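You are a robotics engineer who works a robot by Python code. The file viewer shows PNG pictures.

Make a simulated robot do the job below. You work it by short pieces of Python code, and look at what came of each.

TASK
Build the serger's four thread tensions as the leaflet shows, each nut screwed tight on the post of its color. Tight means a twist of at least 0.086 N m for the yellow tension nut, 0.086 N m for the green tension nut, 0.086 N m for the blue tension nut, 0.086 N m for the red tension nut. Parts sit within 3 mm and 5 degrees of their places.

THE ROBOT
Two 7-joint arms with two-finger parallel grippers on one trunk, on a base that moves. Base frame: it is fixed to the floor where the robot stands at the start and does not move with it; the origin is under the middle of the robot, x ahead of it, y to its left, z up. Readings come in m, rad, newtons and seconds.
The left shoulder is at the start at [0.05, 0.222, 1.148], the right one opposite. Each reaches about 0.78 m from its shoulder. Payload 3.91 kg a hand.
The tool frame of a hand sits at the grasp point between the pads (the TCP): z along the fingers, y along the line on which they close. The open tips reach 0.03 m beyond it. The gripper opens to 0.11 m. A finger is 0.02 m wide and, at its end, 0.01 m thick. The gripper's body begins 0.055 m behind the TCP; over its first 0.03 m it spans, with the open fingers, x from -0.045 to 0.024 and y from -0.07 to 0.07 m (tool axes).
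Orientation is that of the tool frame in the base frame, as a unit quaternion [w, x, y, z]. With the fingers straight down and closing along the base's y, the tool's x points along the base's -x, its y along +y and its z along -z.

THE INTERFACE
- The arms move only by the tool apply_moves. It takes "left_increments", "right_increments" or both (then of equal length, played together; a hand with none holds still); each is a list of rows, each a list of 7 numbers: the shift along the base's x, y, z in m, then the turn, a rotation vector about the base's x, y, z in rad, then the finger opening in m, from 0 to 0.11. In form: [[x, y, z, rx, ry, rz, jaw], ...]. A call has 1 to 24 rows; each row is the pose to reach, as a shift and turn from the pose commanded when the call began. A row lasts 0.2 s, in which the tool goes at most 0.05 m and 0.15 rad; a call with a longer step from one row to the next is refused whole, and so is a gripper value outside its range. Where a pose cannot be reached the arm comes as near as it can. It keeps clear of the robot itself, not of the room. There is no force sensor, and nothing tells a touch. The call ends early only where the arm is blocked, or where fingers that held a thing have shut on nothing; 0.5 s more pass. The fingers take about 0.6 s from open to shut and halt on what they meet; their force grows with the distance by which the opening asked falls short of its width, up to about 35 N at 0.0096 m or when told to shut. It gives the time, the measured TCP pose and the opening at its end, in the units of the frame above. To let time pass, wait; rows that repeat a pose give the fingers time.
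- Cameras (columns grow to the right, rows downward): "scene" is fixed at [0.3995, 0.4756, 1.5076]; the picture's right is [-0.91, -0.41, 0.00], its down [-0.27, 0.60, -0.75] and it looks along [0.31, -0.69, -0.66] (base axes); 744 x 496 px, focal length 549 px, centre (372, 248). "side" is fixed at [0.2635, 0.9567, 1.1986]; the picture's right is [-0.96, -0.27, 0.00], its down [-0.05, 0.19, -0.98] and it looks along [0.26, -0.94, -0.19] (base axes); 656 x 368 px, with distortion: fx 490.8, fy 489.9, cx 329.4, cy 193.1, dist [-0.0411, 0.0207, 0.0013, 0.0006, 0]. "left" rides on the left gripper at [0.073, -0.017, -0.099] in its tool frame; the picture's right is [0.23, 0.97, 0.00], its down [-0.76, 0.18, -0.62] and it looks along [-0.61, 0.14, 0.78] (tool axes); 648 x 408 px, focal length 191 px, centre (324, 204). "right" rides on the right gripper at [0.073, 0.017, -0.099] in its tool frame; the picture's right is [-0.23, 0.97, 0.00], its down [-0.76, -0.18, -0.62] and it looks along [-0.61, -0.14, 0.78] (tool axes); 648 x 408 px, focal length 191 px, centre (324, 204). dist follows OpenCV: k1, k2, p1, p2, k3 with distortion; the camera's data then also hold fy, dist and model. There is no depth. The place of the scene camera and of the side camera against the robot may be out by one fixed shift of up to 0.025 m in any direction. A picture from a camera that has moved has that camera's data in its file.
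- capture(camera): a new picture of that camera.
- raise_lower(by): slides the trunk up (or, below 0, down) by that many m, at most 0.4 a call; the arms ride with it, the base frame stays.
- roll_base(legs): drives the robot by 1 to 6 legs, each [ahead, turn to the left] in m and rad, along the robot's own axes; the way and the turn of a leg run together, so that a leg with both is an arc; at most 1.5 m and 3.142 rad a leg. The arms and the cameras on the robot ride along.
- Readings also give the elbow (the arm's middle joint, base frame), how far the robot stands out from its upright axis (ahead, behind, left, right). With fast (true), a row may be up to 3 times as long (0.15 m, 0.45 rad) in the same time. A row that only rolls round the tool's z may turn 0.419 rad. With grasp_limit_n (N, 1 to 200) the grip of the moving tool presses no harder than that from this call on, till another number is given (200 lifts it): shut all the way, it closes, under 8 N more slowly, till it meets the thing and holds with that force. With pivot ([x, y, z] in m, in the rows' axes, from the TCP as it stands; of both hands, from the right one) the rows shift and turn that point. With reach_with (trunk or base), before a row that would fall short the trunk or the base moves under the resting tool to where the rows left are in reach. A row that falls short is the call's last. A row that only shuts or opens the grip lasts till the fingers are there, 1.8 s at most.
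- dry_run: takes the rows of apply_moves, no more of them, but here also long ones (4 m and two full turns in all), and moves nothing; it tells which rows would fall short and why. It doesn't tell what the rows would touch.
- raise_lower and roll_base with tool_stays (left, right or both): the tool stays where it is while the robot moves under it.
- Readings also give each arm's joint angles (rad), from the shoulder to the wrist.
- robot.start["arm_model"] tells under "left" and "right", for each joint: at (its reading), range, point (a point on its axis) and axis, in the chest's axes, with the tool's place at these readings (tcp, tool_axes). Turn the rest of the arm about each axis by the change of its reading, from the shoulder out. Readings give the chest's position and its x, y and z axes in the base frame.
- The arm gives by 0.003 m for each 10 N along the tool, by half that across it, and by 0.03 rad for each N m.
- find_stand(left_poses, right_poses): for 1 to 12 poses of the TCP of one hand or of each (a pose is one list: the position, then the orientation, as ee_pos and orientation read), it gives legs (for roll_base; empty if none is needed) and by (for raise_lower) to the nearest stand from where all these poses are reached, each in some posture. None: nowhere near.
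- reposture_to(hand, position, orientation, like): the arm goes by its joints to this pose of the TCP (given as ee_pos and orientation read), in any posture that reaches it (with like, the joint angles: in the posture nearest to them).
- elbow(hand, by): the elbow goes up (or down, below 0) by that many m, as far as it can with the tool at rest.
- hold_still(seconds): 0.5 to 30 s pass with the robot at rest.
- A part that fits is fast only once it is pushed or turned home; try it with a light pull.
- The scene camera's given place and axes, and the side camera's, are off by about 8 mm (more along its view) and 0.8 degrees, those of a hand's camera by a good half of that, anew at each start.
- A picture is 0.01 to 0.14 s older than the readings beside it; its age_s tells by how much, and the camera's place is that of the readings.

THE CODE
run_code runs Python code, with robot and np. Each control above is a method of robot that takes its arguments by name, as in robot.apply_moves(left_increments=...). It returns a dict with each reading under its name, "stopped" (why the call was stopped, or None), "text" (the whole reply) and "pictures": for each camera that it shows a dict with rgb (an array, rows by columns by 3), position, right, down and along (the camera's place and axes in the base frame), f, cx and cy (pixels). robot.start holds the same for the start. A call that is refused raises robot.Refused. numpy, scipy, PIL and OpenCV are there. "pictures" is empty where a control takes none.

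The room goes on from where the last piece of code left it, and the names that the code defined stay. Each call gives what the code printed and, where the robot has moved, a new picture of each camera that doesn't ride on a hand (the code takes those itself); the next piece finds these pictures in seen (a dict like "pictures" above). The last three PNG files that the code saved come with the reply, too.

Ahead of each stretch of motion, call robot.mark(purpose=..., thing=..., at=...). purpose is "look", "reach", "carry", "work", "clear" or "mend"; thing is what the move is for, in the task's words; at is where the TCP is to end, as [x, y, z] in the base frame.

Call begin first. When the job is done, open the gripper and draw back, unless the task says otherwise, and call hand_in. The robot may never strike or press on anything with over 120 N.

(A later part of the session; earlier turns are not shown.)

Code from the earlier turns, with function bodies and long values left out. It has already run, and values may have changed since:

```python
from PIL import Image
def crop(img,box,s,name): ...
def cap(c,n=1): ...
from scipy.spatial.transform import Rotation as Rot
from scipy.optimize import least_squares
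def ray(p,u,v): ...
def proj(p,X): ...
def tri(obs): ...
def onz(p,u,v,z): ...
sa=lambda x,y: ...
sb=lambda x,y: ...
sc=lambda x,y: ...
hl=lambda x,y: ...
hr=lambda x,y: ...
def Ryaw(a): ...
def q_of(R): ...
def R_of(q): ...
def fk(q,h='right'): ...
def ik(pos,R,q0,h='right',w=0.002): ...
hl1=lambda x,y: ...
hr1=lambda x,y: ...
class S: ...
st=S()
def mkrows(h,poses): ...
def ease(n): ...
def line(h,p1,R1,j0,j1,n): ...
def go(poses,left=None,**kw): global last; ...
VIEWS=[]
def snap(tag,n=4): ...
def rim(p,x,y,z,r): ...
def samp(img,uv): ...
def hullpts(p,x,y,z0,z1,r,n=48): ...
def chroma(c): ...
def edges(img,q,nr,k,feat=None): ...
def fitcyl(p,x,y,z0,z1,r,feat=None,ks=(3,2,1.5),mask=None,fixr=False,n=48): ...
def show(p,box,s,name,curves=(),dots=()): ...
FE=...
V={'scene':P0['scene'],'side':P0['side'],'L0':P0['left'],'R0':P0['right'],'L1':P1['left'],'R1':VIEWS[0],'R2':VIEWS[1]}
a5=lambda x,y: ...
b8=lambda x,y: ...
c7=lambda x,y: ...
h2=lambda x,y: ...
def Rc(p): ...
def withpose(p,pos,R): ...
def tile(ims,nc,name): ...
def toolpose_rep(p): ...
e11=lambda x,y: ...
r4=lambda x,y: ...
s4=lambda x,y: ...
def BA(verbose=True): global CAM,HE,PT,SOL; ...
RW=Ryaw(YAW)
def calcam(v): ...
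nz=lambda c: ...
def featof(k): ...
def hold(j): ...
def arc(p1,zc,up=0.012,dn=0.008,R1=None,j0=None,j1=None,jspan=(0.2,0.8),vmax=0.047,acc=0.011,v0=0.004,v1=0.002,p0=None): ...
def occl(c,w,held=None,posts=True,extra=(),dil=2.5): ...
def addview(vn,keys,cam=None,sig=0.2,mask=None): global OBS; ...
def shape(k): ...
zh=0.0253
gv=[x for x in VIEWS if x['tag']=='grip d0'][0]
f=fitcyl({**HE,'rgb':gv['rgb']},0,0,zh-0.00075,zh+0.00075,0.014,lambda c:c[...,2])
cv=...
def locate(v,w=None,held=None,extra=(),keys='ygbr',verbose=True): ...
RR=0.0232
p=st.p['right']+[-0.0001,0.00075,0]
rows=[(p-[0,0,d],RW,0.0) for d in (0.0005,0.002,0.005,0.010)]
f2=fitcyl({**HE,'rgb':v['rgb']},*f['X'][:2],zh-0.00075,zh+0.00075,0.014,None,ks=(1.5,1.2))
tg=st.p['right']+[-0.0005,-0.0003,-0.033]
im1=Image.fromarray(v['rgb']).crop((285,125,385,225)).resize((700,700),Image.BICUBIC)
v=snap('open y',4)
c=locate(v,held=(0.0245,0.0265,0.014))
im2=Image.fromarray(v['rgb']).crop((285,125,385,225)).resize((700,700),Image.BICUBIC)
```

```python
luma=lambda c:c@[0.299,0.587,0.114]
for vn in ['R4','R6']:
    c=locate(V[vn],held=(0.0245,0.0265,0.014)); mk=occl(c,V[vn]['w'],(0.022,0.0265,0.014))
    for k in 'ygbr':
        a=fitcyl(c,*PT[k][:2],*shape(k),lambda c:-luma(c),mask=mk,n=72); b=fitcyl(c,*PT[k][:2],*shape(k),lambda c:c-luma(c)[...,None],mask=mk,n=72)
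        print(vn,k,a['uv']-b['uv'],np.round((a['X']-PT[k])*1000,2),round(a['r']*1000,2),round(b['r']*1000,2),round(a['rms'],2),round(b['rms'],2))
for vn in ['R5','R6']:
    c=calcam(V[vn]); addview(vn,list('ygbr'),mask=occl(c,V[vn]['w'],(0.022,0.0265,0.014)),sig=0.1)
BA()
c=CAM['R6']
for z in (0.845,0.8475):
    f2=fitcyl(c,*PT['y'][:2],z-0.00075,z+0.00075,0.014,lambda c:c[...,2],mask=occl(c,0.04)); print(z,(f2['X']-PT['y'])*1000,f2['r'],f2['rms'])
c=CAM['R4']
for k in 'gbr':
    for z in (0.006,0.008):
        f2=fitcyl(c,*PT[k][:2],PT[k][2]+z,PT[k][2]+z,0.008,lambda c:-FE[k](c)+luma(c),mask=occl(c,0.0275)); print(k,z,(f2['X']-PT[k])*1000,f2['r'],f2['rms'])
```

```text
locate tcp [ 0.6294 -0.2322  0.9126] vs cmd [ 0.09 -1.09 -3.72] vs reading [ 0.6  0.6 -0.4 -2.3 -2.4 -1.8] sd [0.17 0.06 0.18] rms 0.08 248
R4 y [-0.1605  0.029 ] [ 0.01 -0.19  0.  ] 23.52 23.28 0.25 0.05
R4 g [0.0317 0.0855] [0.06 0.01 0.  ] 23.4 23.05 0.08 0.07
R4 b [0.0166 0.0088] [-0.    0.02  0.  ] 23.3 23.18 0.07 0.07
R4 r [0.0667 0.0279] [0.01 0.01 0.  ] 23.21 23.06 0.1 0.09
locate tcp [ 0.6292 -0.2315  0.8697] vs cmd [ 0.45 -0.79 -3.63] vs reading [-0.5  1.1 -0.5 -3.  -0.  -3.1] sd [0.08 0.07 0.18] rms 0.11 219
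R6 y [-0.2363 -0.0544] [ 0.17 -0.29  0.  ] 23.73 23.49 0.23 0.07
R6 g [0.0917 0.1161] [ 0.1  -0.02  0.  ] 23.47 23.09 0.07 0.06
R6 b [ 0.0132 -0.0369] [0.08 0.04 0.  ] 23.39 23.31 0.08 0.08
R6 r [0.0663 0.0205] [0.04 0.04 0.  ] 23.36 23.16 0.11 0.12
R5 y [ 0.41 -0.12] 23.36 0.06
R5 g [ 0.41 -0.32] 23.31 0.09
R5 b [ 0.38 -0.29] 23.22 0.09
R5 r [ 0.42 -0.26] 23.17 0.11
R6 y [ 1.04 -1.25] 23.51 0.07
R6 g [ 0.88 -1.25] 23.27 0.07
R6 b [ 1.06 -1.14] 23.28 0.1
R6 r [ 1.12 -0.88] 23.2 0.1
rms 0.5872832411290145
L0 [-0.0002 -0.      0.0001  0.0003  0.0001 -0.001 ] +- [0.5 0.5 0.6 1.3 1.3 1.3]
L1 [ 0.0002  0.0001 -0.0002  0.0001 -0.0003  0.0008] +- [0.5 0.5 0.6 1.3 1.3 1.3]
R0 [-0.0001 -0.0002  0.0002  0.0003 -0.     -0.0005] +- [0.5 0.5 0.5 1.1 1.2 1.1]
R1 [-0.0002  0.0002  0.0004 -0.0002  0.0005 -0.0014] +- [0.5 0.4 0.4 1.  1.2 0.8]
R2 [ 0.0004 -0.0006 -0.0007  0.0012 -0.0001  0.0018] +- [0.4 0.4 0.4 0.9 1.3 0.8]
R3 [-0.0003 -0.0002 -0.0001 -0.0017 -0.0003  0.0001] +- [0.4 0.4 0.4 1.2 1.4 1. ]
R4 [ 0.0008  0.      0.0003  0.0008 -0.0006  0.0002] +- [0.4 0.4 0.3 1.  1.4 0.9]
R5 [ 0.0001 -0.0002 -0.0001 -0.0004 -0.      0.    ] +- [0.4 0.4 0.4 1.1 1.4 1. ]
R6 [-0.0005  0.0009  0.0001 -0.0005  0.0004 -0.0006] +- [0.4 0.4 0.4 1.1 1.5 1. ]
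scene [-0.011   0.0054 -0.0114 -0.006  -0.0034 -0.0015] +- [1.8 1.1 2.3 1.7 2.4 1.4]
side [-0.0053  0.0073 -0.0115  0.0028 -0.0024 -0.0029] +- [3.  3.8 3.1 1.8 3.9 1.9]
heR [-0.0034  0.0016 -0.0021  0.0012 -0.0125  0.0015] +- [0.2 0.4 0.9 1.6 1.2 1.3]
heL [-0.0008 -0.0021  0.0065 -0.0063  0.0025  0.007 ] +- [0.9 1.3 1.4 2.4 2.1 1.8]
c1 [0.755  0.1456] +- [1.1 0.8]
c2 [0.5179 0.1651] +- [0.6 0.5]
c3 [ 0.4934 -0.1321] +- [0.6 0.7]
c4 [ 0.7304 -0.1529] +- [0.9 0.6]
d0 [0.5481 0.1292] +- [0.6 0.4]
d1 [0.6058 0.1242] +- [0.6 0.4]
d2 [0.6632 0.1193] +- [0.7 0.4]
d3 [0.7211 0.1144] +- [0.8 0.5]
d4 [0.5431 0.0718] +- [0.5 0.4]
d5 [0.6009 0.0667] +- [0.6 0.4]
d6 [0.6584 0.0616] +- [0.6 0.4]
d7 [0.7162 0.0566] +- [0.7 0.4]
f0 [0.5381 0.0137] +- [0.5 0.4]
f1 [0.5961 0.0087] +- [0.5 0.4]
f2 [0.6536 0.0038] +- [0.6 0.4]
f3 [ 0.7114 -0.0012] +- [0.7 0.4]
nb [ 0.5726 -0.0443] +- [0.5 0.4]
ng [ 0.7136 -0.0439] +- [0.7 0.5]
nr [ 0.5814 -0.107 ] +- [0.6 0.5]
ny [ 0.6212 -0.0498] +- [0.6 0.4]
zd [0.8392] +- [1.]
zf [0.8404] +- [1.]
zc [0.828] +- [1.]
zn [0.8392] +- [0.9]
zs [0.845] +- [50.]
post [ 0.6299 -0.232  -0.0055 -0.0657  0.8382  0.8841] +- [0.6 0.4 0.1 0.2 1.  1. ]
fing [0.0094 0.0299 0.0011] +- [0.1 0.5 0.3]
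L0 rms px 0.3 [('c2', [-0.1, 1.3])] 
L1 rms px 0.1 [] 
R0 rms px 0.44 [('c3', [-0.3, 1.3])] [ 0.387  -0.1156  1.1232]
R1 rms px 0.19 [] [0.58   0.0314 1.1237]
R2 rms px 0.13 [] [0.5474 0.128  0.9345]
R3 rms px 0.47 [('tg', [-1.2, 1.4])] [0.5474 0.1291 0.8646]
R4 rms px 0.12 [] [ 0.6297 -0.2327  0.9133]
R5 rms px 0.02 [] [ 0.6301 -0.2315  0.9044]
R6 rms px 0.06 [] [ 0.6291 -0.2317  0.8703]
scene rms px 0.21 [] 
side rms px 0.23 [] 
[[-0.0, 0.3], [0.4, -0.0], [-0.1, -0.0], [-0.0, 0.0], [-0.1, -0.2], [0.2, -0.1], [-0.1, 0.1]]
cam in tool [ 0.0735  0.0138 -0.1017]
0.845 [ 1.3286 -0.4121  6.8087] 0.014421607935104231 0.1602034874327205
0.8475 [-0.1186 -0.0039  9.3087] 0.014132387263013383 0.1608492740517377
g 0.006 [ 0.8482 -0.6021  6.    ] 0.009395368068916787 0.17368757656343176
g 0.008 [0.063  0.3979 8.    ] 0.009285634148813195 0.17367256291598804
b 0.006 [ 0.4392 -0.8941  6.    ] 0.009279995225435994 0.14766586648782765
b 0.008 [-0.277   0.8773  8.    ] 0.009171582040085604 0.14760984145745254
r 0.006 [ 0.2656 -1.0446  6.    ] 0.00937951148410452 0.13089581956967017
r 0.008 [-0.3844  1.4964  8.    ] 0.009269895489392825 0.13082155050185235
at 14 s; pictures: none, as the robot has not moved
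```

```python
ONTRAY={k for k in PT if k[0] in 'dfn' and len(k)==2}-{'d0'}
STACK={k:PT[k][2]+0.008 for k in 'ygbr'}; STACK['y']+=0.002
NUTZ={}
def extras():
    e=[]
    for k in 'ygbr':
        z=PT[k][2]; e.append((*PT[k],z+0.008,0.009))
        if STACK[k]>z+0.009: e.append((*PT[k][:2],z+0.008,min(STACK[k],z+0.012),0.0145))
        if STACK[k]>z+0.013: e.append((*PT[k][:2],z+0.012,z+0.016,0.0115))
        if STACK[k]>z+0.02: e.append((*PT[k][:2],z+0.016,STACK[k],0.008))
        if k in NUTZ: e.append((*PT[k][:2],NUTZ[k]-0.02,NUTZ[k],0.0145))
    return e
def locate2(v,held=None,verbose=True,skip=()):
    c0=calcam(v); R0_=Rc(c0); tt0=c0['tt']
    def mk(x):
        dR=Rot.from_rotvec(x[3:6]); c=withpose(v,tt0+x[:3]+dR.apply(c0['position']-tt0),dR*R0_); c['tt']=tt0+x[:3]; c['Rt']=dR*c0['Rt']; return c
    ob=[];E=[];Q=[]
    for k in list('ygbr')+sorted(ONTRAY):
        if k in skip or (PT[k]-c0['position'])@c0['along']<0.06: continue
        mask=occl(c0,v['w'],held,extra=extras()+[(*PT[j][:2],*shape(j)) for j in ONTRAY if j!=k and j not in skip])
        q,nr=hullpts(c0,*PT[k][:2],*shape(k)); vis=(mask(q,nr)*(q[:,0]>4)*(q[:,0]<644)*(q[:,1]>4)).mean()
        if vis<0.45: continue
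        try: f=fitcyl(c0,*PT[k][:2],*shape(k),(lambda c:c[...,2]) if k[0]=='d' else featof(k),ks=(3,1.5,1.5),mask=mask,n=72)
        except Exception as e: continue
        d=PT[k]-c0['position']; sl=np.linalg.norm(d[:2])/abs(d[2])
        sg=(0.08 if sl<2 else 0.3 if sl<2.6 else 0.6) if len(k)==1 else {'d':0.15,'f':0.35,'n':0.45}[k[0]]
        ob.append((k,f['uv'],sg/vis**2)); E.append(f['e']);Q.append(f['q'])
    def f(x):
        c=mk(x); return np.concatenate([(proj(c,PT[k])-uv)/s for k,uv,s in ob]+[x[:3]/0.0006,x[3:]/0.001])
    s=least_squares(f,np.zeros(6),x_scale=1e-3,loss='soft_l1',f_scale=2); c=mk(s.x); c['E']=E;c['Q']=Q;c['ob']=ob; sd=np.sqrt(np.diag(np.linalg.inv(s.jac.T@s.jac)))
    if verbose: print('  loc',c['tt'],'vs cmd',np.round((c['tt']-v['cp'])*1000,2),'vs rd',np.round(s.x*1000,1),'sd',np.round(sd[:3]*1000,2),{k:np.round(proj(c,PT[k])-uv,1).tolist() for k,uv,_ in ob})
    return c
for n in ['R3','R4','R5','R6']: locate2(V[n],held=None if n=='R3' else (0.022,0.0265,0.014))
OFFT=np.array([0.0006,-0.0009,-0.0016]); OFFP=np.array([0.0005,-0.0012,-0.0027])
def reach(k,name,zin=0.0253,jaw=0.040,R1=None,up=0.044,zc=0.935,dn=0.014):
    tg=PT[k]+[0,0,zin]-OFFT
    robot.mark(purpose='reach',thing=name,at=list(np.round(PT[k]+[0,0,zin],4)))
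    r=go(arc(tg,zc,up=up,dn=dn,j1=jaw,R1=R1,v0=0.007))
    v=snap('at '+k,6); c=locate2(v); t=c['Rt'].inv().apply(PT[k]-c['tt']); print('  part in tool',np.round(t*1000,2))
    return v,c,t
v,c,t=reach('d1','second tension disc')
show(c,(0,60,500,360),3,'a.png',c['Q'],c['E'])
```

```text
loc [0.5474 0.1293 0.8649] vs cmd [ 0.65 -0.66 -1.33] vs rd [-0.2 -0.1  0.3 -0.4  0.1  0.2] sd [0.25 0.28 0.32] {'y': [-0.1, 0.2], 'g': [-0.1, 0.4], 'b': [0.0, 0.5], 'd1': [0.0, -0.4], 'd4': [0.2, -0.1], 'f0': [-0.2, 0.3], 'f1': [0.1, 0.1], 'nb': [-0.4, 0.2], 'nr': [0.4, -0.2]}
  loc [ 0.6297 -0.2326  0.9133] vs cmd [ 0.36 -1.47 -3.02] vs rd [ 0.9  0.2  0.3  0.3 -0.1  0.1] sd [0.1  0.13 0.1 ] {'y': [-0.1, 0.1], 'g': [-0.0, 0.0], 'b': [0.0, 0.0], 'r': [0.0, -0.0], 'f2': [-0.9, 0.2], 'f3': [0.0, -0.0], 'ng': [0.1, 0.0], 'nr': [0.4, -0.6], 'ny': [0.4, 0.1]}
  loc [ 0.6301 -0.2315  0.9043] vs cmd [ 0.89 -1.1  -2.07] vs rd [ 0.1 -0.2 -0.2 -1.   0.4 -0. ] sd [0.09 0.13 0.1 ] {'y': [-0.0, 0.0], 'g': [0.0, -0.0], 'b': [-0.0, 0.0], 'r': [-0.0, -0.0], 'f2': [-0.8, -1.2], 'f3': [-0.4, -0.1], 'ng': [-0.1, -0.0], 'nr': [0.5, -0.7], 'ny': [0.3, 0.1]}
  loc [ 0.6291 -0.2317  0.8705] vs cmd [ 0.35 -1.   -2.87] vs rd [-0.6  0.9  0.3  0.2  0.1 -0.5] sd [0.1  0.16 0.13] {'g': [0.1, 0.1], 'b': [0.0, -0.0], 'r': [-0.0, 0.0], 'f3': [1.6, -2.3], 'ng': [-0.3, 0.2], 'nr': [0.7, -0.3], 'ny': [1.2, 0.6]}
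t 17.2 cmd [0.6052 0.1251 0.8661] err mm [ 0.6  0.2 -1.6] rot [0.    0.002 0.002] w 0.0401 q [1.487, 0.321, -1.765, 1.578, -1.651, 1.353, -1.478] chest z 1.1478 
  loc [0.6048 0.1243 0.8642] vs cmd [-0.4  -0.82 -1.89] vs rd [ 0.4  0.4  0.3 -0.4 -0.4 -0.1] sd [0.12 0.13 0.2 ] {'y': [0.2, 0.3], 'd1': [-0.2, 0.1], 'd2': [-0.2, -0.5], 'd4': [0.3, -0.4], 'd5': [-0.0, 0.0], 'f0': [-0.4, 0.6], 'f1': [-0.1, 0.5], 'f2': [0.2, 0.7], 'nb': [-0.4, 0.4], 'nr': [1.1, -0.3], 'ny': [-0.4, 1.1]}
  part in tool [-1.13 -0.01 25.  ]
at 17 s; pictures: scene, side, a.png
```

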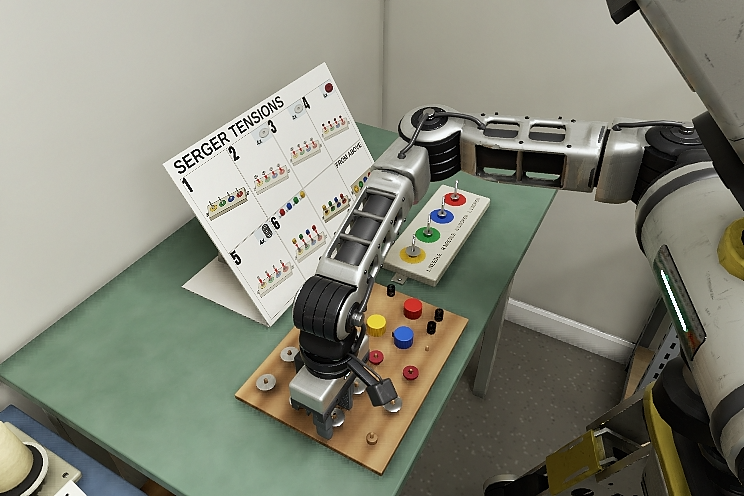

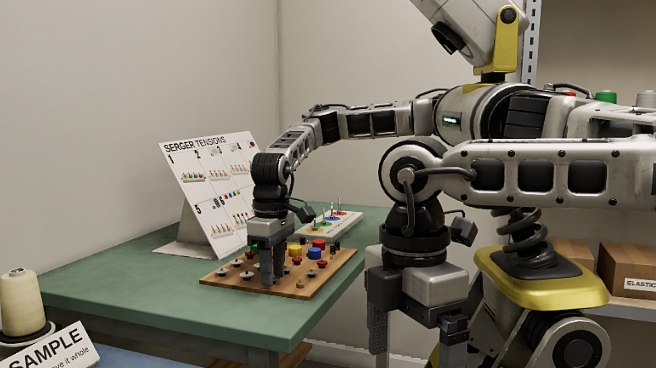

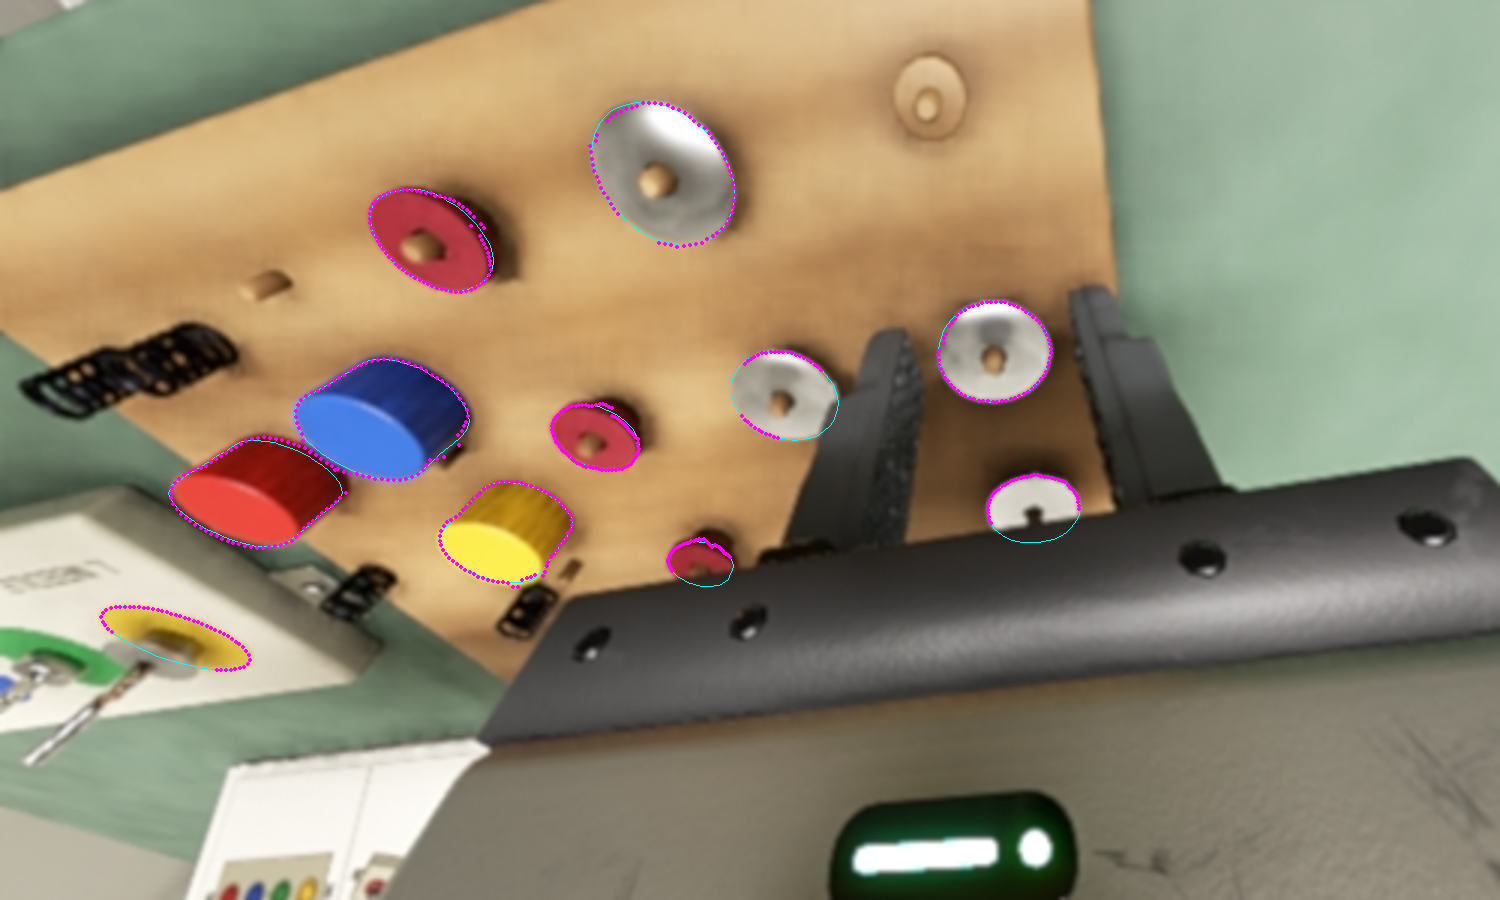

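```python
HALF={'d':0.001,'f':0.002}; RAD={'d':0.014,'f':0.011}
def shape(k):
    if len(k)==1: return PT[k][2],PT[k][2],0.023
    z=PT[k][2]
    return {'d':(z-0.001,z+0.001,0.014),'f':(z-0.0015,z+0.0015,0.011),'n':(z-0.010,z+0.010,0.014)}[k[0]]
def inhand(v,t,kind,feat):
    return fitcyl({**HE,'rgb':v['rgb']},t[0],t[1],t[2]-HALF[kind],t[2]+HALF[kind],RAD[kind],feat,ks=(2,1.5,1.2),n=72)
def zoom(v,curves=(),box=(285,120,385,220),s=5):
    show(v,box,s,'/tmp/z.bmp',curves); return Image.open('/tmp/z.bmp').copy()
def grip(k,t,force=15):
    global H_
    sh=st.R['right'].apply([t[0] if abs(t[0])>0.0016 else 0,t[1] if abs(t[1])>0.0006 else 0,0])
    rows=[(st.p['right']+sh,st.R['right'],0.0)]
    if np.any(sh): rows=[(st.p['right']+sh,st.R['right'],st.j-0.004)]+rows
    r=go(rows,grasp_limit_n=force); v=snap('grip '+k,6)
    t=t-st.R['right'].inv().apply(sh)
    f=inhand(v,t,k[0],(lambda c:c[...,2]) if k[0]=='d' else FE['r']); print('  in hand',np.round(f['X']*1000,2),round(f['r']*1000,2),round(f['rms'],2))
    assert abs(v['w']-2*RAD[k[0]])<0.002
    ONTRAY.discard(k); H_=dict(k=k,t=f['X'],q=f['q'],half=HALF[k[0]],r=RAD[k[0]],v=v); return zoom(v,[f['q']])
def heldcyl(): return (H_['t'][2]-H_['half'],H_['t'][2]+H_['half'],H_['r']+0.001)
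def misfit(c,post): return PT['t'+post]-c['tt']-c['Rt'].apply(H_['t']+[0,0,H_['half']])
def carry(post,name,gap=0.004,R1=None,up=0.012,zc=0.94):
    R=st.R['right'] if R1 is None else R1
    tg=PT['t'+post]+[0,0,gap]-R.apply(H_['t']+[0,0,H_['half']])
    robot.mark(purpose='carry',thing=name,at=list(np.round(np.r_[tg[:2],STACK[post]+H_['half']+H_['t'][2]],4)))
    r=go(arc(tg-OFFP,zc,R1=R1,up=up))
    v=snap('hover '+post,6); c=locate2(v,held=heldcyl()); e=misfit(c,post); print('  misfit mm',np.round(e*1000,2))
    return c,e,zoom(c,[H_['q'],rim(c,*PT['t'+post],0.0025)])
def insert(post,c,e,name,press=0.0015,jaw=0.040,check=False):
    p=st.p['right']+[e[0],e[1],0]; R=st.R['right']; g=-e[2]; D=g+PT['t'+post][2]-STACK[post]+press; ims=[]
    ds=[0.15*g,0.6*g,g+0.002,g+0.007]; rest=[ds[-1]+(D-ds[-1])*s for s in (0.3,0.65,0.9,1)]
    if check:
        go([(p-[0,0,d],R,0.0) for d in ds]); v=snap('on '+post,4); c=locate2(v,held=heldcyl()); e2=misfit(c,post); print('  misfit mm',np.round(e2*1000,2))
        ims.append(zoom(c,[H_['q'],rim(c,*PT['t'+post],0.0025)]))
        if e2[2]<0.005: tile(ims,1,'a.png'); raise Exception('not on the post')
        go([(p-[0,0,d],R,0.0) for d in rest])
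    else: go([(p-[0,0,d],R,0.0) for d in ds+rest])
    v=snap('seat '+post,4); c=locate2(v,held=heldcyl()); e2=misfit(c,post); print('  misfit mm',np.round(e2*1000,2),'bottom above seat',round((PT['t'+post][2]-e2[2]-STACK[post])*1000,2))
    ims.append(zoom(c,[H_['q'],rim(c,*PT['t'+post],0.0025)]))
    return ims
def release(post,name,jaw=0.040):
    robot.mark(purpose='clear',thing=name,at=list(np.round(st.p['right']+OFFP,4)))
    go(hold(jaw)); STACK[post]+=2*H_['half']
    v=snap('open '+post,4); return zoom(v)
ims=[grip('d1',t)]
c,e,im=carry('g','tension disc to the green post'); ims.append(im)
tile(ims,2,'a.png'); show(c,(0,0,648,300),2.4,'b.png',c['Q'],c['E'])
```

```text
t 18.3 cmd [0.6052 0.1251 0.8661] err mm [ 0.1 -0.9 -0.1] rot [0.    0.002 0.002] w 0.0271 q [1.485, 0.323, -1.765, 1.581, -1.651, 1.351, -1.477] chest z 1.1478 
  in hand [-1.4  -0.01 25.  ] 14.02 0.17
t 21.8 cmd [ 0.6226 -0.2964  0.9168] err mm [-0.3 -1.5 -0.5] rot [0.    0.002 0.002] w 0.0274 q [1.592, 1.628, -1.733, 1.967, -1.625, 1.443, -2.409] chest z 1.146 
  loc [ 0.622  -0.2987  0.9139] vs cmd [-0.58 -2.34 -2.87] vs rd [ 0.7  0.3 -0.4  1.3 -0.4 -0.3] sd [0.11 0.13 0.14] {'y': [-0.1, 0.1], 'g': [0.1, -0.0], 'b': [0.1, -0.0], 'r': [0.0, -0.0], 'ng': [0.5, 0.1]}
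  misfit mm [ 1.18  1.12 -3.83]
at 22 s; pictures: scene, side, a.png, b.png
```

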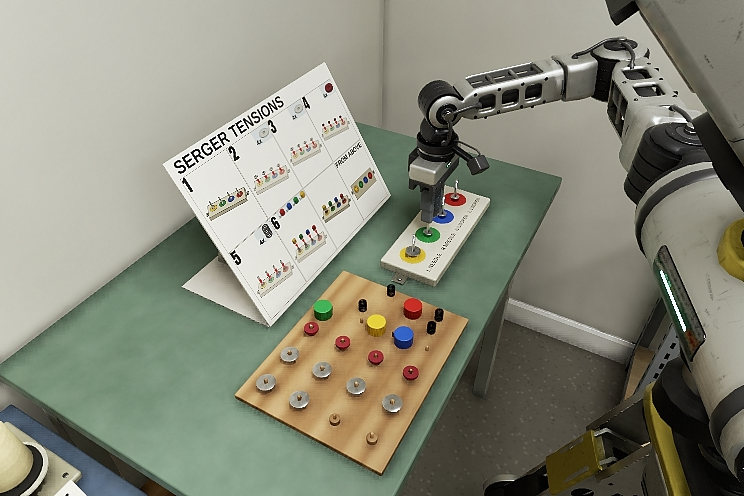

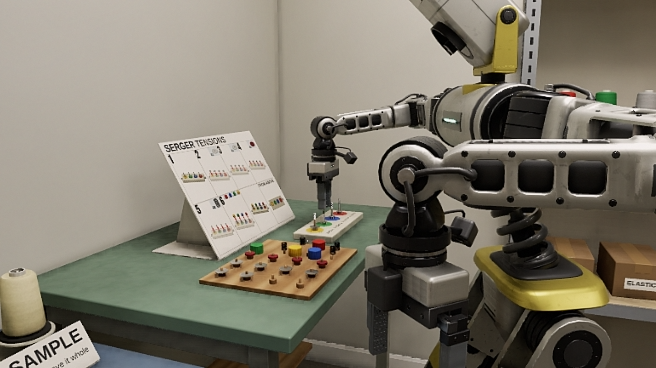

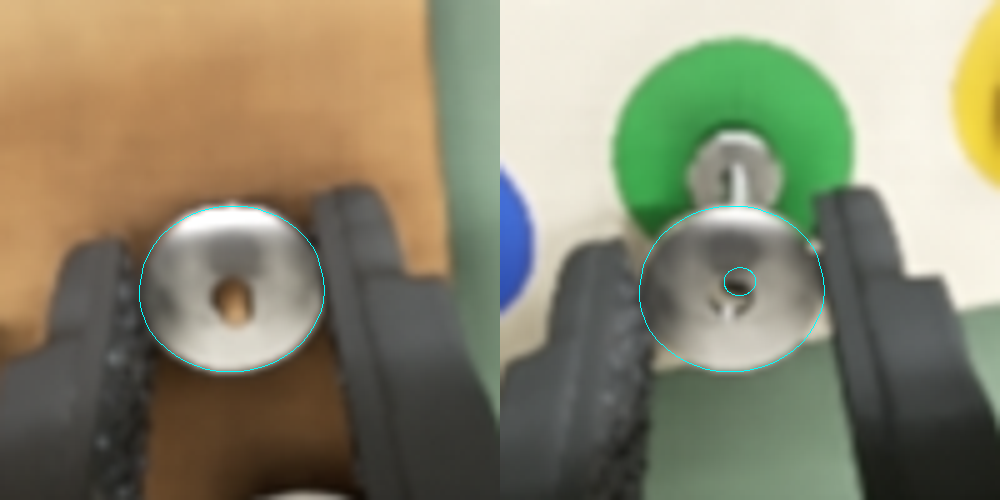

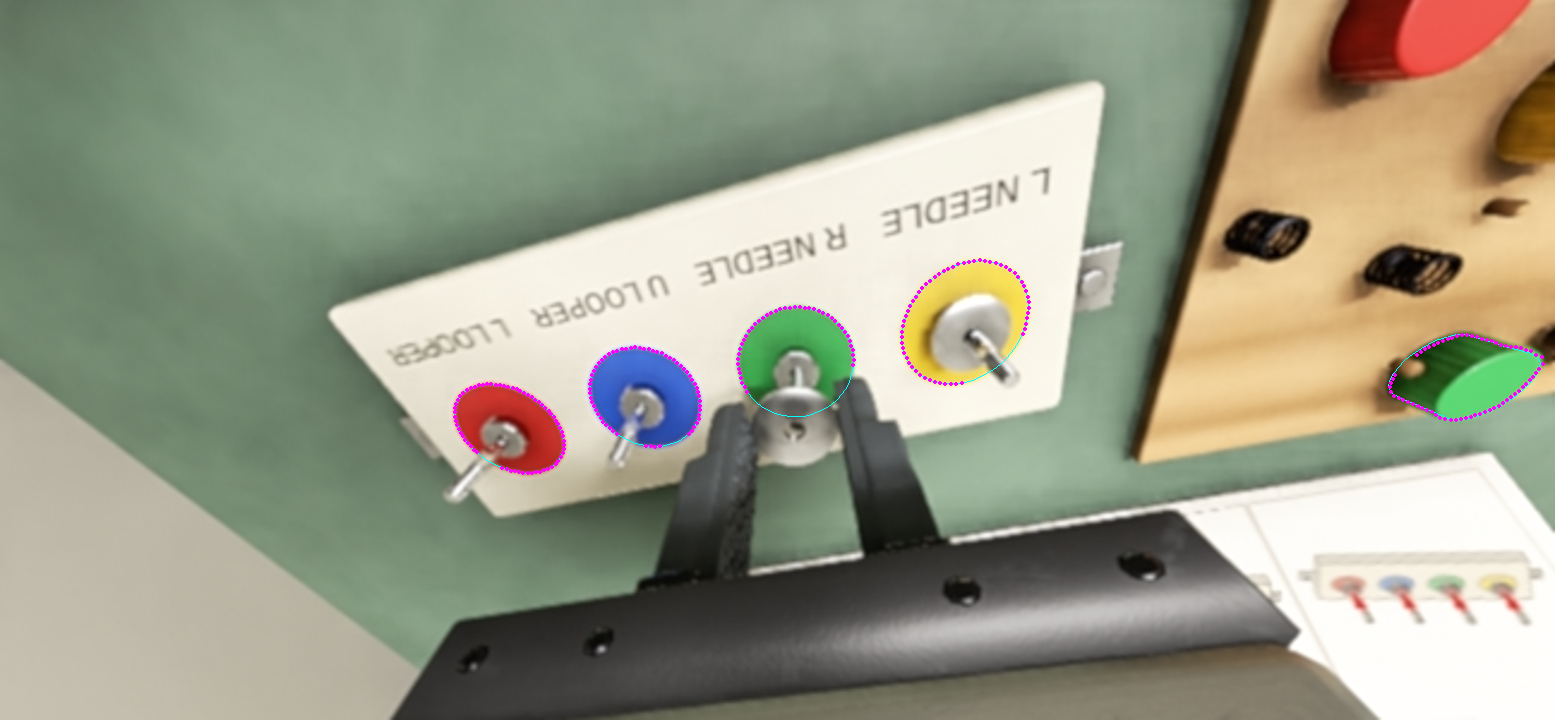

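```python
ims=insert('g',c,e-[0.0002,0.00025,0],'',check=True)
tile(ims,2,'a.png')
```

```text
t 23.0 cmd [ 0.6235 -0.2955  0.906 ] err mm [ 0.6 -1.8 -0.8] rot [0.    0.002 0.002] w 0.0273 q [1.571, 1.614, -1.749, 1.957, -1.635, 1.41, -2.405] chest z 1.1459 
  loc [ 0.6239 -0.2976  0.9033] vs cmd [ 0.38 -2.12 -2.68] vs rd [ 0.5  0.4  0.2 -0.3 -0.  -0.1] sd [0.1  0.11 0.13] {'y': [-0.0, 0.0], 'g': [0.1, -0.0], 'b': [0.0, -0.0], 'r': [-0.0, 0.0], 'ng': [-0.2, -0.3]}
  misfit mm [-0.73  0.03  6.81]
t 24.0 cmd [ 0.6235 -0.2955  0.8736] err mm [-0.3 -1.7 -0.4] rot [-0.002  0.004  0.002] w 0.0273 q [1.504, 1.588, -1.792, 1.93, -1.67, 1.307, -2.396] chest z 1.146 
  loc [ 0.6234 -0.2973  0.8718] vs cmd [-0.14 -1.77 -1.8 ] vs rd [ 0.7 -0.4 -0.7 -0.5 -0.   0.4] sd [0.09 0.1  0.12] {'y': [-0.1, -0.0], 'b': [0.2, 0.0], 'r': [-0.0, 0.0]}
  misfit mm [-0.19 -0.3  38.34] bottom above seat -0.44
at 24 s; pictures: scene, side, a.png
```

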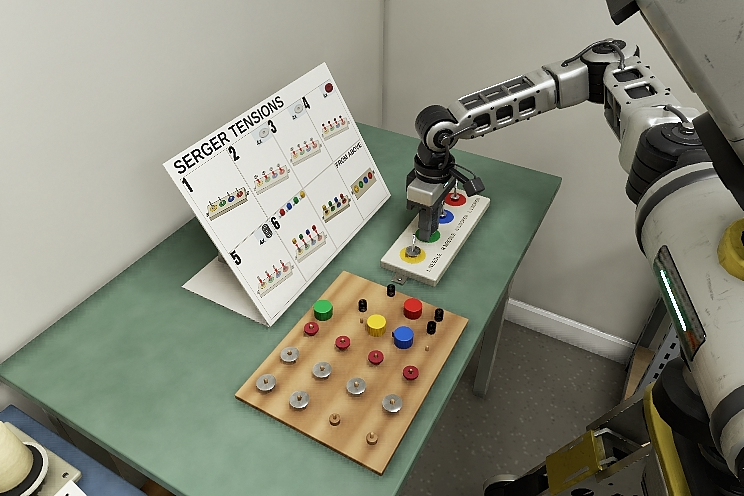

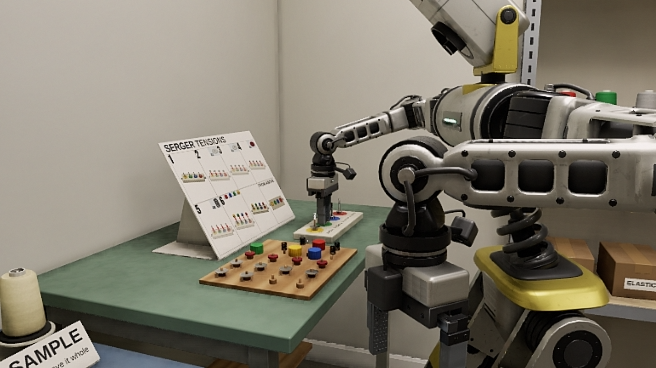

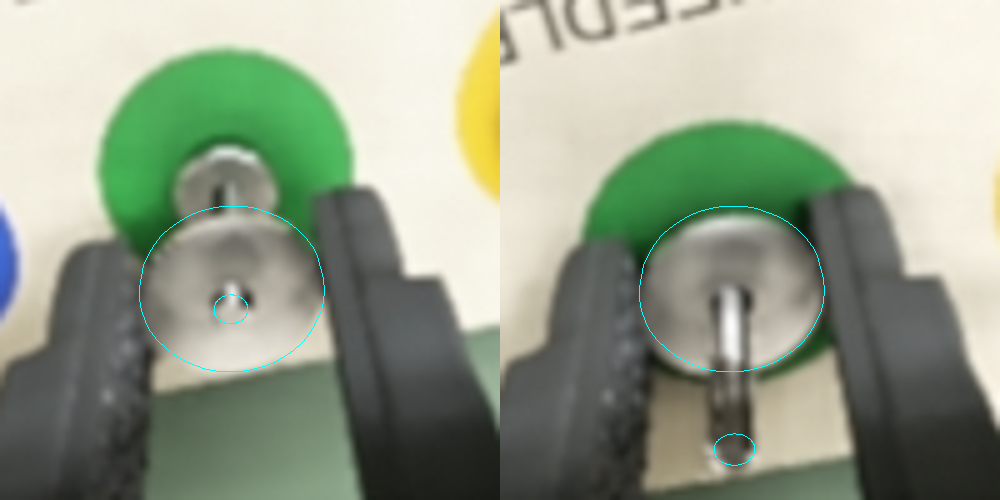

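```python
ims=[release('g','tension disc on the green post')]
v,c,t=reach('d2','third tension disc'); ims.append(zoom(c))
assert abs(t[1])<0.003 and abs(t[2]-0.0253)<0.0015
ims.append(grip('d2',t))
OFFP=np.array([0.0,-0.002,-0.0027])
c,e,im=carry('b','tension disc to the blue post'); ims.append(im)
tile(ims,2,'a.png'); show(c,(150,60,600,250),3,'b.png')
```

```text
t 24.7 cmd [ 0.6235 -0.2955  0.8736] err mm [-0.6  0.6 -0.7] rot [ 0.004 -0.002  0.002] w 0.0401 q [1.503, 1.59, -1.792, 1.936, -1.674, 1.297, -2.395] chest z 1.146 
t 28.4 cmd [0.6626 0.1202 0.8661] err mm [ 0.5  0.9 -0.3] rot [-0.002  0.    -0.   ] w 0.0401 q [1.489, 0.3, -1.763, 1.353, -1.602, 1.344, -1.686] chest z 1.1492 
  loc [0.6635 0.1197 0.8642] vs cmd [ 0.88 -0.48 -1.84] vs rd [ 0.1 -0.7  0.1 -2.   0.2  0.2] sd [0.1  0.13 0.2 ] {'d2': [-0.2, -0.1], 'd3': [0.0, -0.5], 'd5': [0.4, -0.0], 'd6': [-0.1, 0.1], 'f0': [0.2, -1.2], 'f1': [-0.2, 0.7], 'f2': [-0.3, 0.4], 'f3': [-0.3, -0.3], 'nb': [-0.2, 0.6], 'ng': [0.4, -0.8], 'nr': [0.0, -0.0], 'ny': [-0.3, 1.1]}
  part in tool [ 0.27 -0.33 25.06]
t 29.6 cmd [0.6626 0.1202 0.8661] err mm [ 0.5  0.8 -0.3] rot [-0.002  0.    -0.   ] w 0.0271 q [1.489, 0.3, -1.763, 1.354, -1.602, 1.344, -1.686] chest z 1.1492 
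  in hand [ 0.1   0.06 25.06] 13.92 0.13
t 33.4 cmd [ 0.6191 -0.3615  0.9169] err mm [-1.1  0.1 -0.2] rot [-0.002  0.    -0.   ] w 0.0271 q [1.602, 1.74, -1.73, 1.862, -1.614, 1.449, -2.623] chest z 1.1464 
  loc [ 0.6189 -0.3625  0.9145] vs cmd [-0.1  -1.02 -2.33] vs rd [ 1.1  0.2  0.6 -0.2 -0.2 -0.2] sd [0.11 0.12 0.14] {'y': [-0.1, 0.0], 'g': [0.1, 0.0], 'b': [0.1, 0.0], 'r': [-0.0, 0.0]}
  misfit mm [ 0.1  -0.95 -4.37]
at 33 s; pictures: scene, side, a.png, b.png
```

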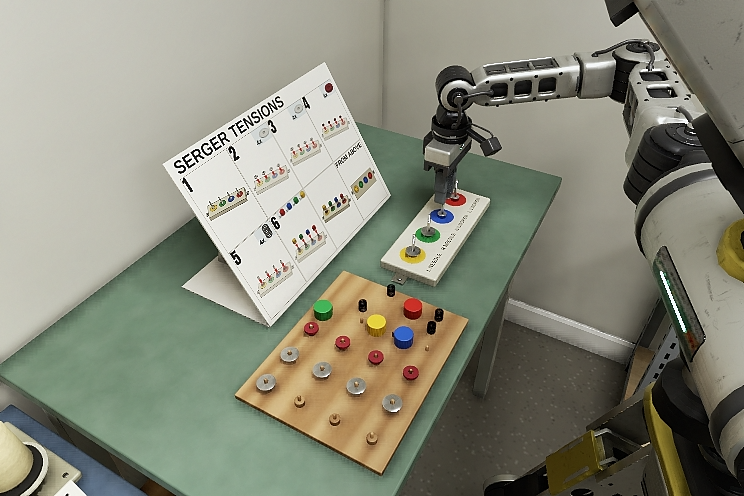

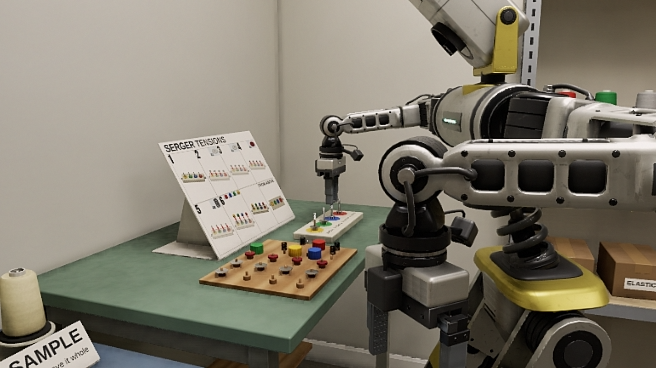

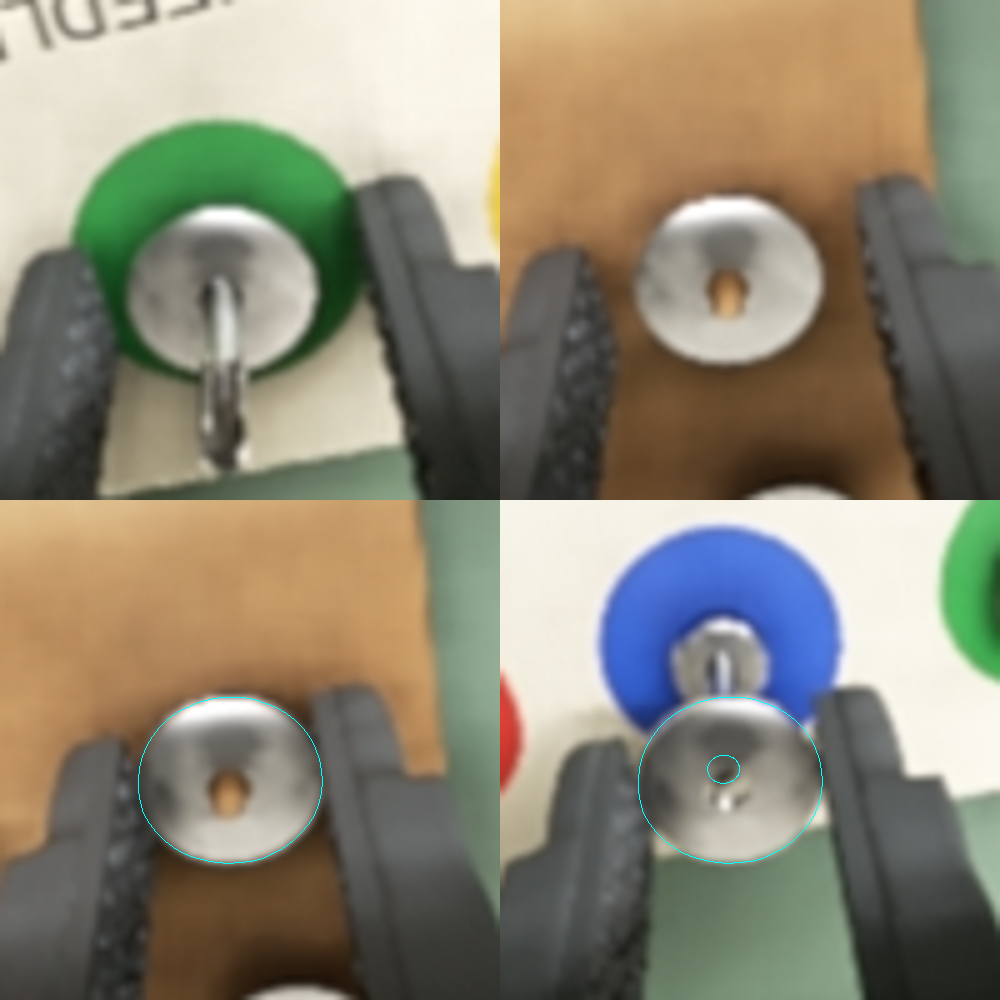

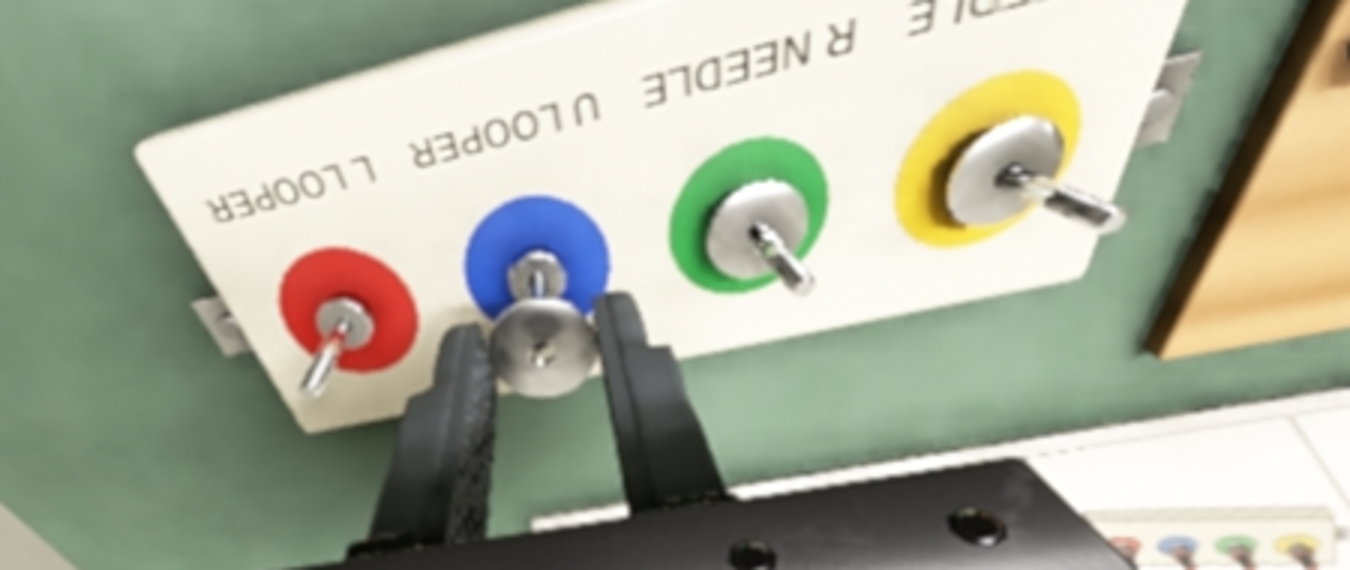

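```python
BIAS=np.array([0.00055,0.00025,0])
ims=insert('b',c,e-BIAS,'',check=True)
tile(ims,2,'a.png')
```

```text
t 34.5 cmd [ 0.6186 -0.3627  0.9055] err mm [ 0.9 -1.5 -1.8] rot [-0.002  0.    -0.   ] w 0.0271 q [1.581, 1.733, -1.751, 1.85, -1.621, 1.408, -2.628] chest z 1.1464 
  loc [ 0.6196 -0.3643  0.903 ] vs cmd [ 0.98 -1.61 -2.47] vs rd [-0.3  0.4  0.3 -0.1  0.1 -0.3] sd [0.1  0.11 0.14] {'y': [-0.1, 0.0], 'g': [0.1, -0.0], 'b': [0.1, -0.0], 'r': [-0.0, -0.0]}
  misfit mm [-0.57  0.83  7.13]
t 35.6 cmd [ 0.6186 -0.3627  0.8731] err mm [ 0.7 -1.2  1.1] rot [-0.002  0.    -0.   ] w 0.0271 q [1.524, 1.707, -1.805, 1.827, -1.641, 1.299, -2.621] chest z 1.1464 
  loc [ 0.6197 -0.3635  0.8726] vs cmd [ 1.13 -0.79 -0.5 ] vs rd [ 0.6  0.1 -1.2 -0.7  0.   0.3] sd [0.1  0.1  0.13] {'y': [-0.1, -0.0], 'g': [0.1, -0.0], 'r': [0.0, 0.1]}
  misfit mm [-0.72  0.05 37.57] bottom above seat 0.33
at 36 s; pictures: scene, side, a.png
```

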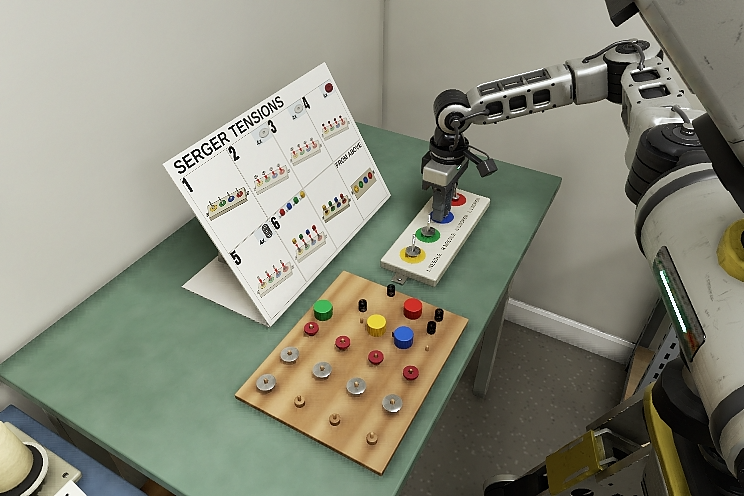

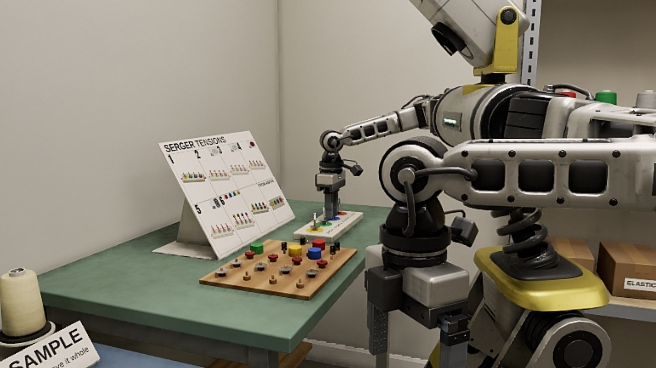

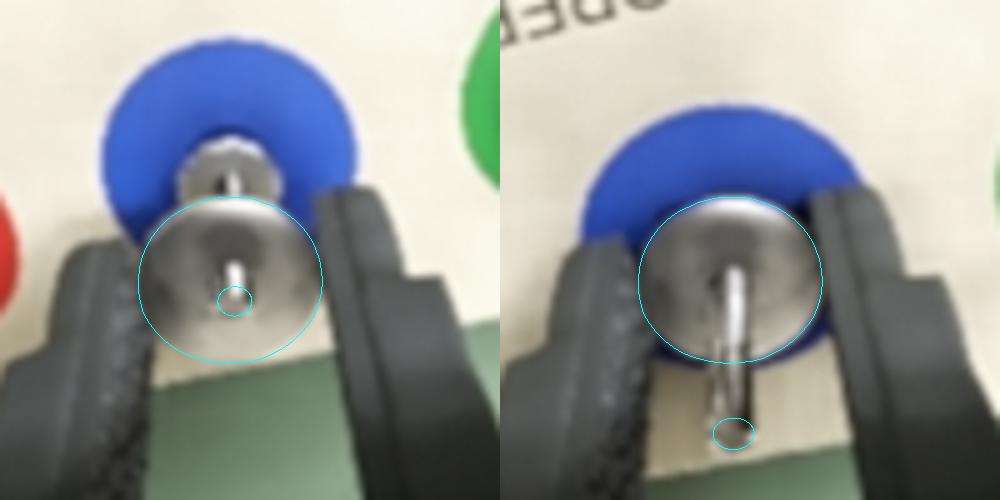

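```python
OFFP=np.array([0.0007,-0.0016,-0.0026]); OFFT=np.array([0.0004,-0.0007,-0.0018])
def blend(e): return np.array([0.6*(e[0]-0.0009),0.6*e[1],e[2]])
ims=[release('b','tension disc on the blue post')]
v,c,t=reach('d3','fourth tension disc'); ims.append(zoom(c))
assert abs(t[1])<0.003 and abs(t[2]-0.0253)<0.0015
ims.append(grip('d3',t))
c,e,im=carry('r','tension disc to the red post'); ims.append(im)
tile(ims,3,'a.png')
assert np.linalg.norm(e[:2]-[0.0009,0])<0.0016
ims+=insert('r',c,blend(e),'',check=True)
tile(ims,3,'a.png')
```

```text
t 36.2 cmd [ 0.6186 -0.3627  0.8731] err mm [-0.1 -0.8 -0.3] rot [-0.002  0.    -0.   ] w 0.04 q [1.522, 1.705, -1.808, 1.826, -1.642, 1.292, -2.62] chest z 1.1463 
t 40.1 cmd [0.7207 0.1151 0.8663] err mm [-1.4 -0.5 -2.2] rot [-0.002  0.    -0.   ] w 0.04 q [1.471, 0.241, -1.74, 1.075, -1.567, 1.356, -1.908] chest z 1.1497 
  loc [0.7194 0.1142 0.8638] vs cmd [-1.25 -0.83 -2.45] vs rd [ 0.3 -0.3  0.6 -0.6  0.2  0.7] sd [0.1  0.11 0.17] {'d3': [-0.1, 0.0], 'd6': [0.2, -0.3], 'd7': [0.0, 0.1], 'f1': [-0.5, 0.8], 'f2': [-0.3, 0.4], 'f3': [0.2, 0.1], 'ng': [-0.2, 0.2], 'ny': [0.3, 0.8]}
  part in tool [-1.64  0.37 24.65]
t 41.2 cmd [0.7223 0.1149 0.8663] err mm [-1.1 -1.   1. ] rot [-0.002  0.    -0.   ] w 0.027 q [1.473, 0.239, -1.738, 1.068, -1.566, 1.36, -1.913] chest z 1.1497 
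  in hand [ 0.96  0.22 24.65] 13.78 0.14
t 45.4 cmd [ 0.6137 -0.4278  0.9163] err mm [-1.2 -0.2 -1.7] rot [-0.002  0.    -0.   ] w 0.0272 q [1.695, 1.808, -1.803, 1.702, -1.616, 1.464, -2.85] chest z 1.1478 
  loc [ 0.6153 -0.4286  0.9132] vs cmd [ 1.56 -0.76 -3.18] vs rd [ 1.1 -0.8 -0.5 -0.7 -0.1 -0.3] sd [0.15 0.12 0.24] {'y': [-0.1, -0.0], 'g': [0.0, -0.0], 'b': [0.0, 0.0], 'r': [-0.1, 0.0]}
  misfit mm [-0.81 -0.76 -3.43]
Traceback (most recent call last):
  File "code26", line 10, in <module>
    assert np.linalg.norm(e[:2]-[0.0009,0])<0.0016
           ^^^^^^^^^^^^^^^^^^^^^^^^^^^^^^^^^^^^^^^
AssertionError
at 45 s; pictures: scene, side, a.png
```

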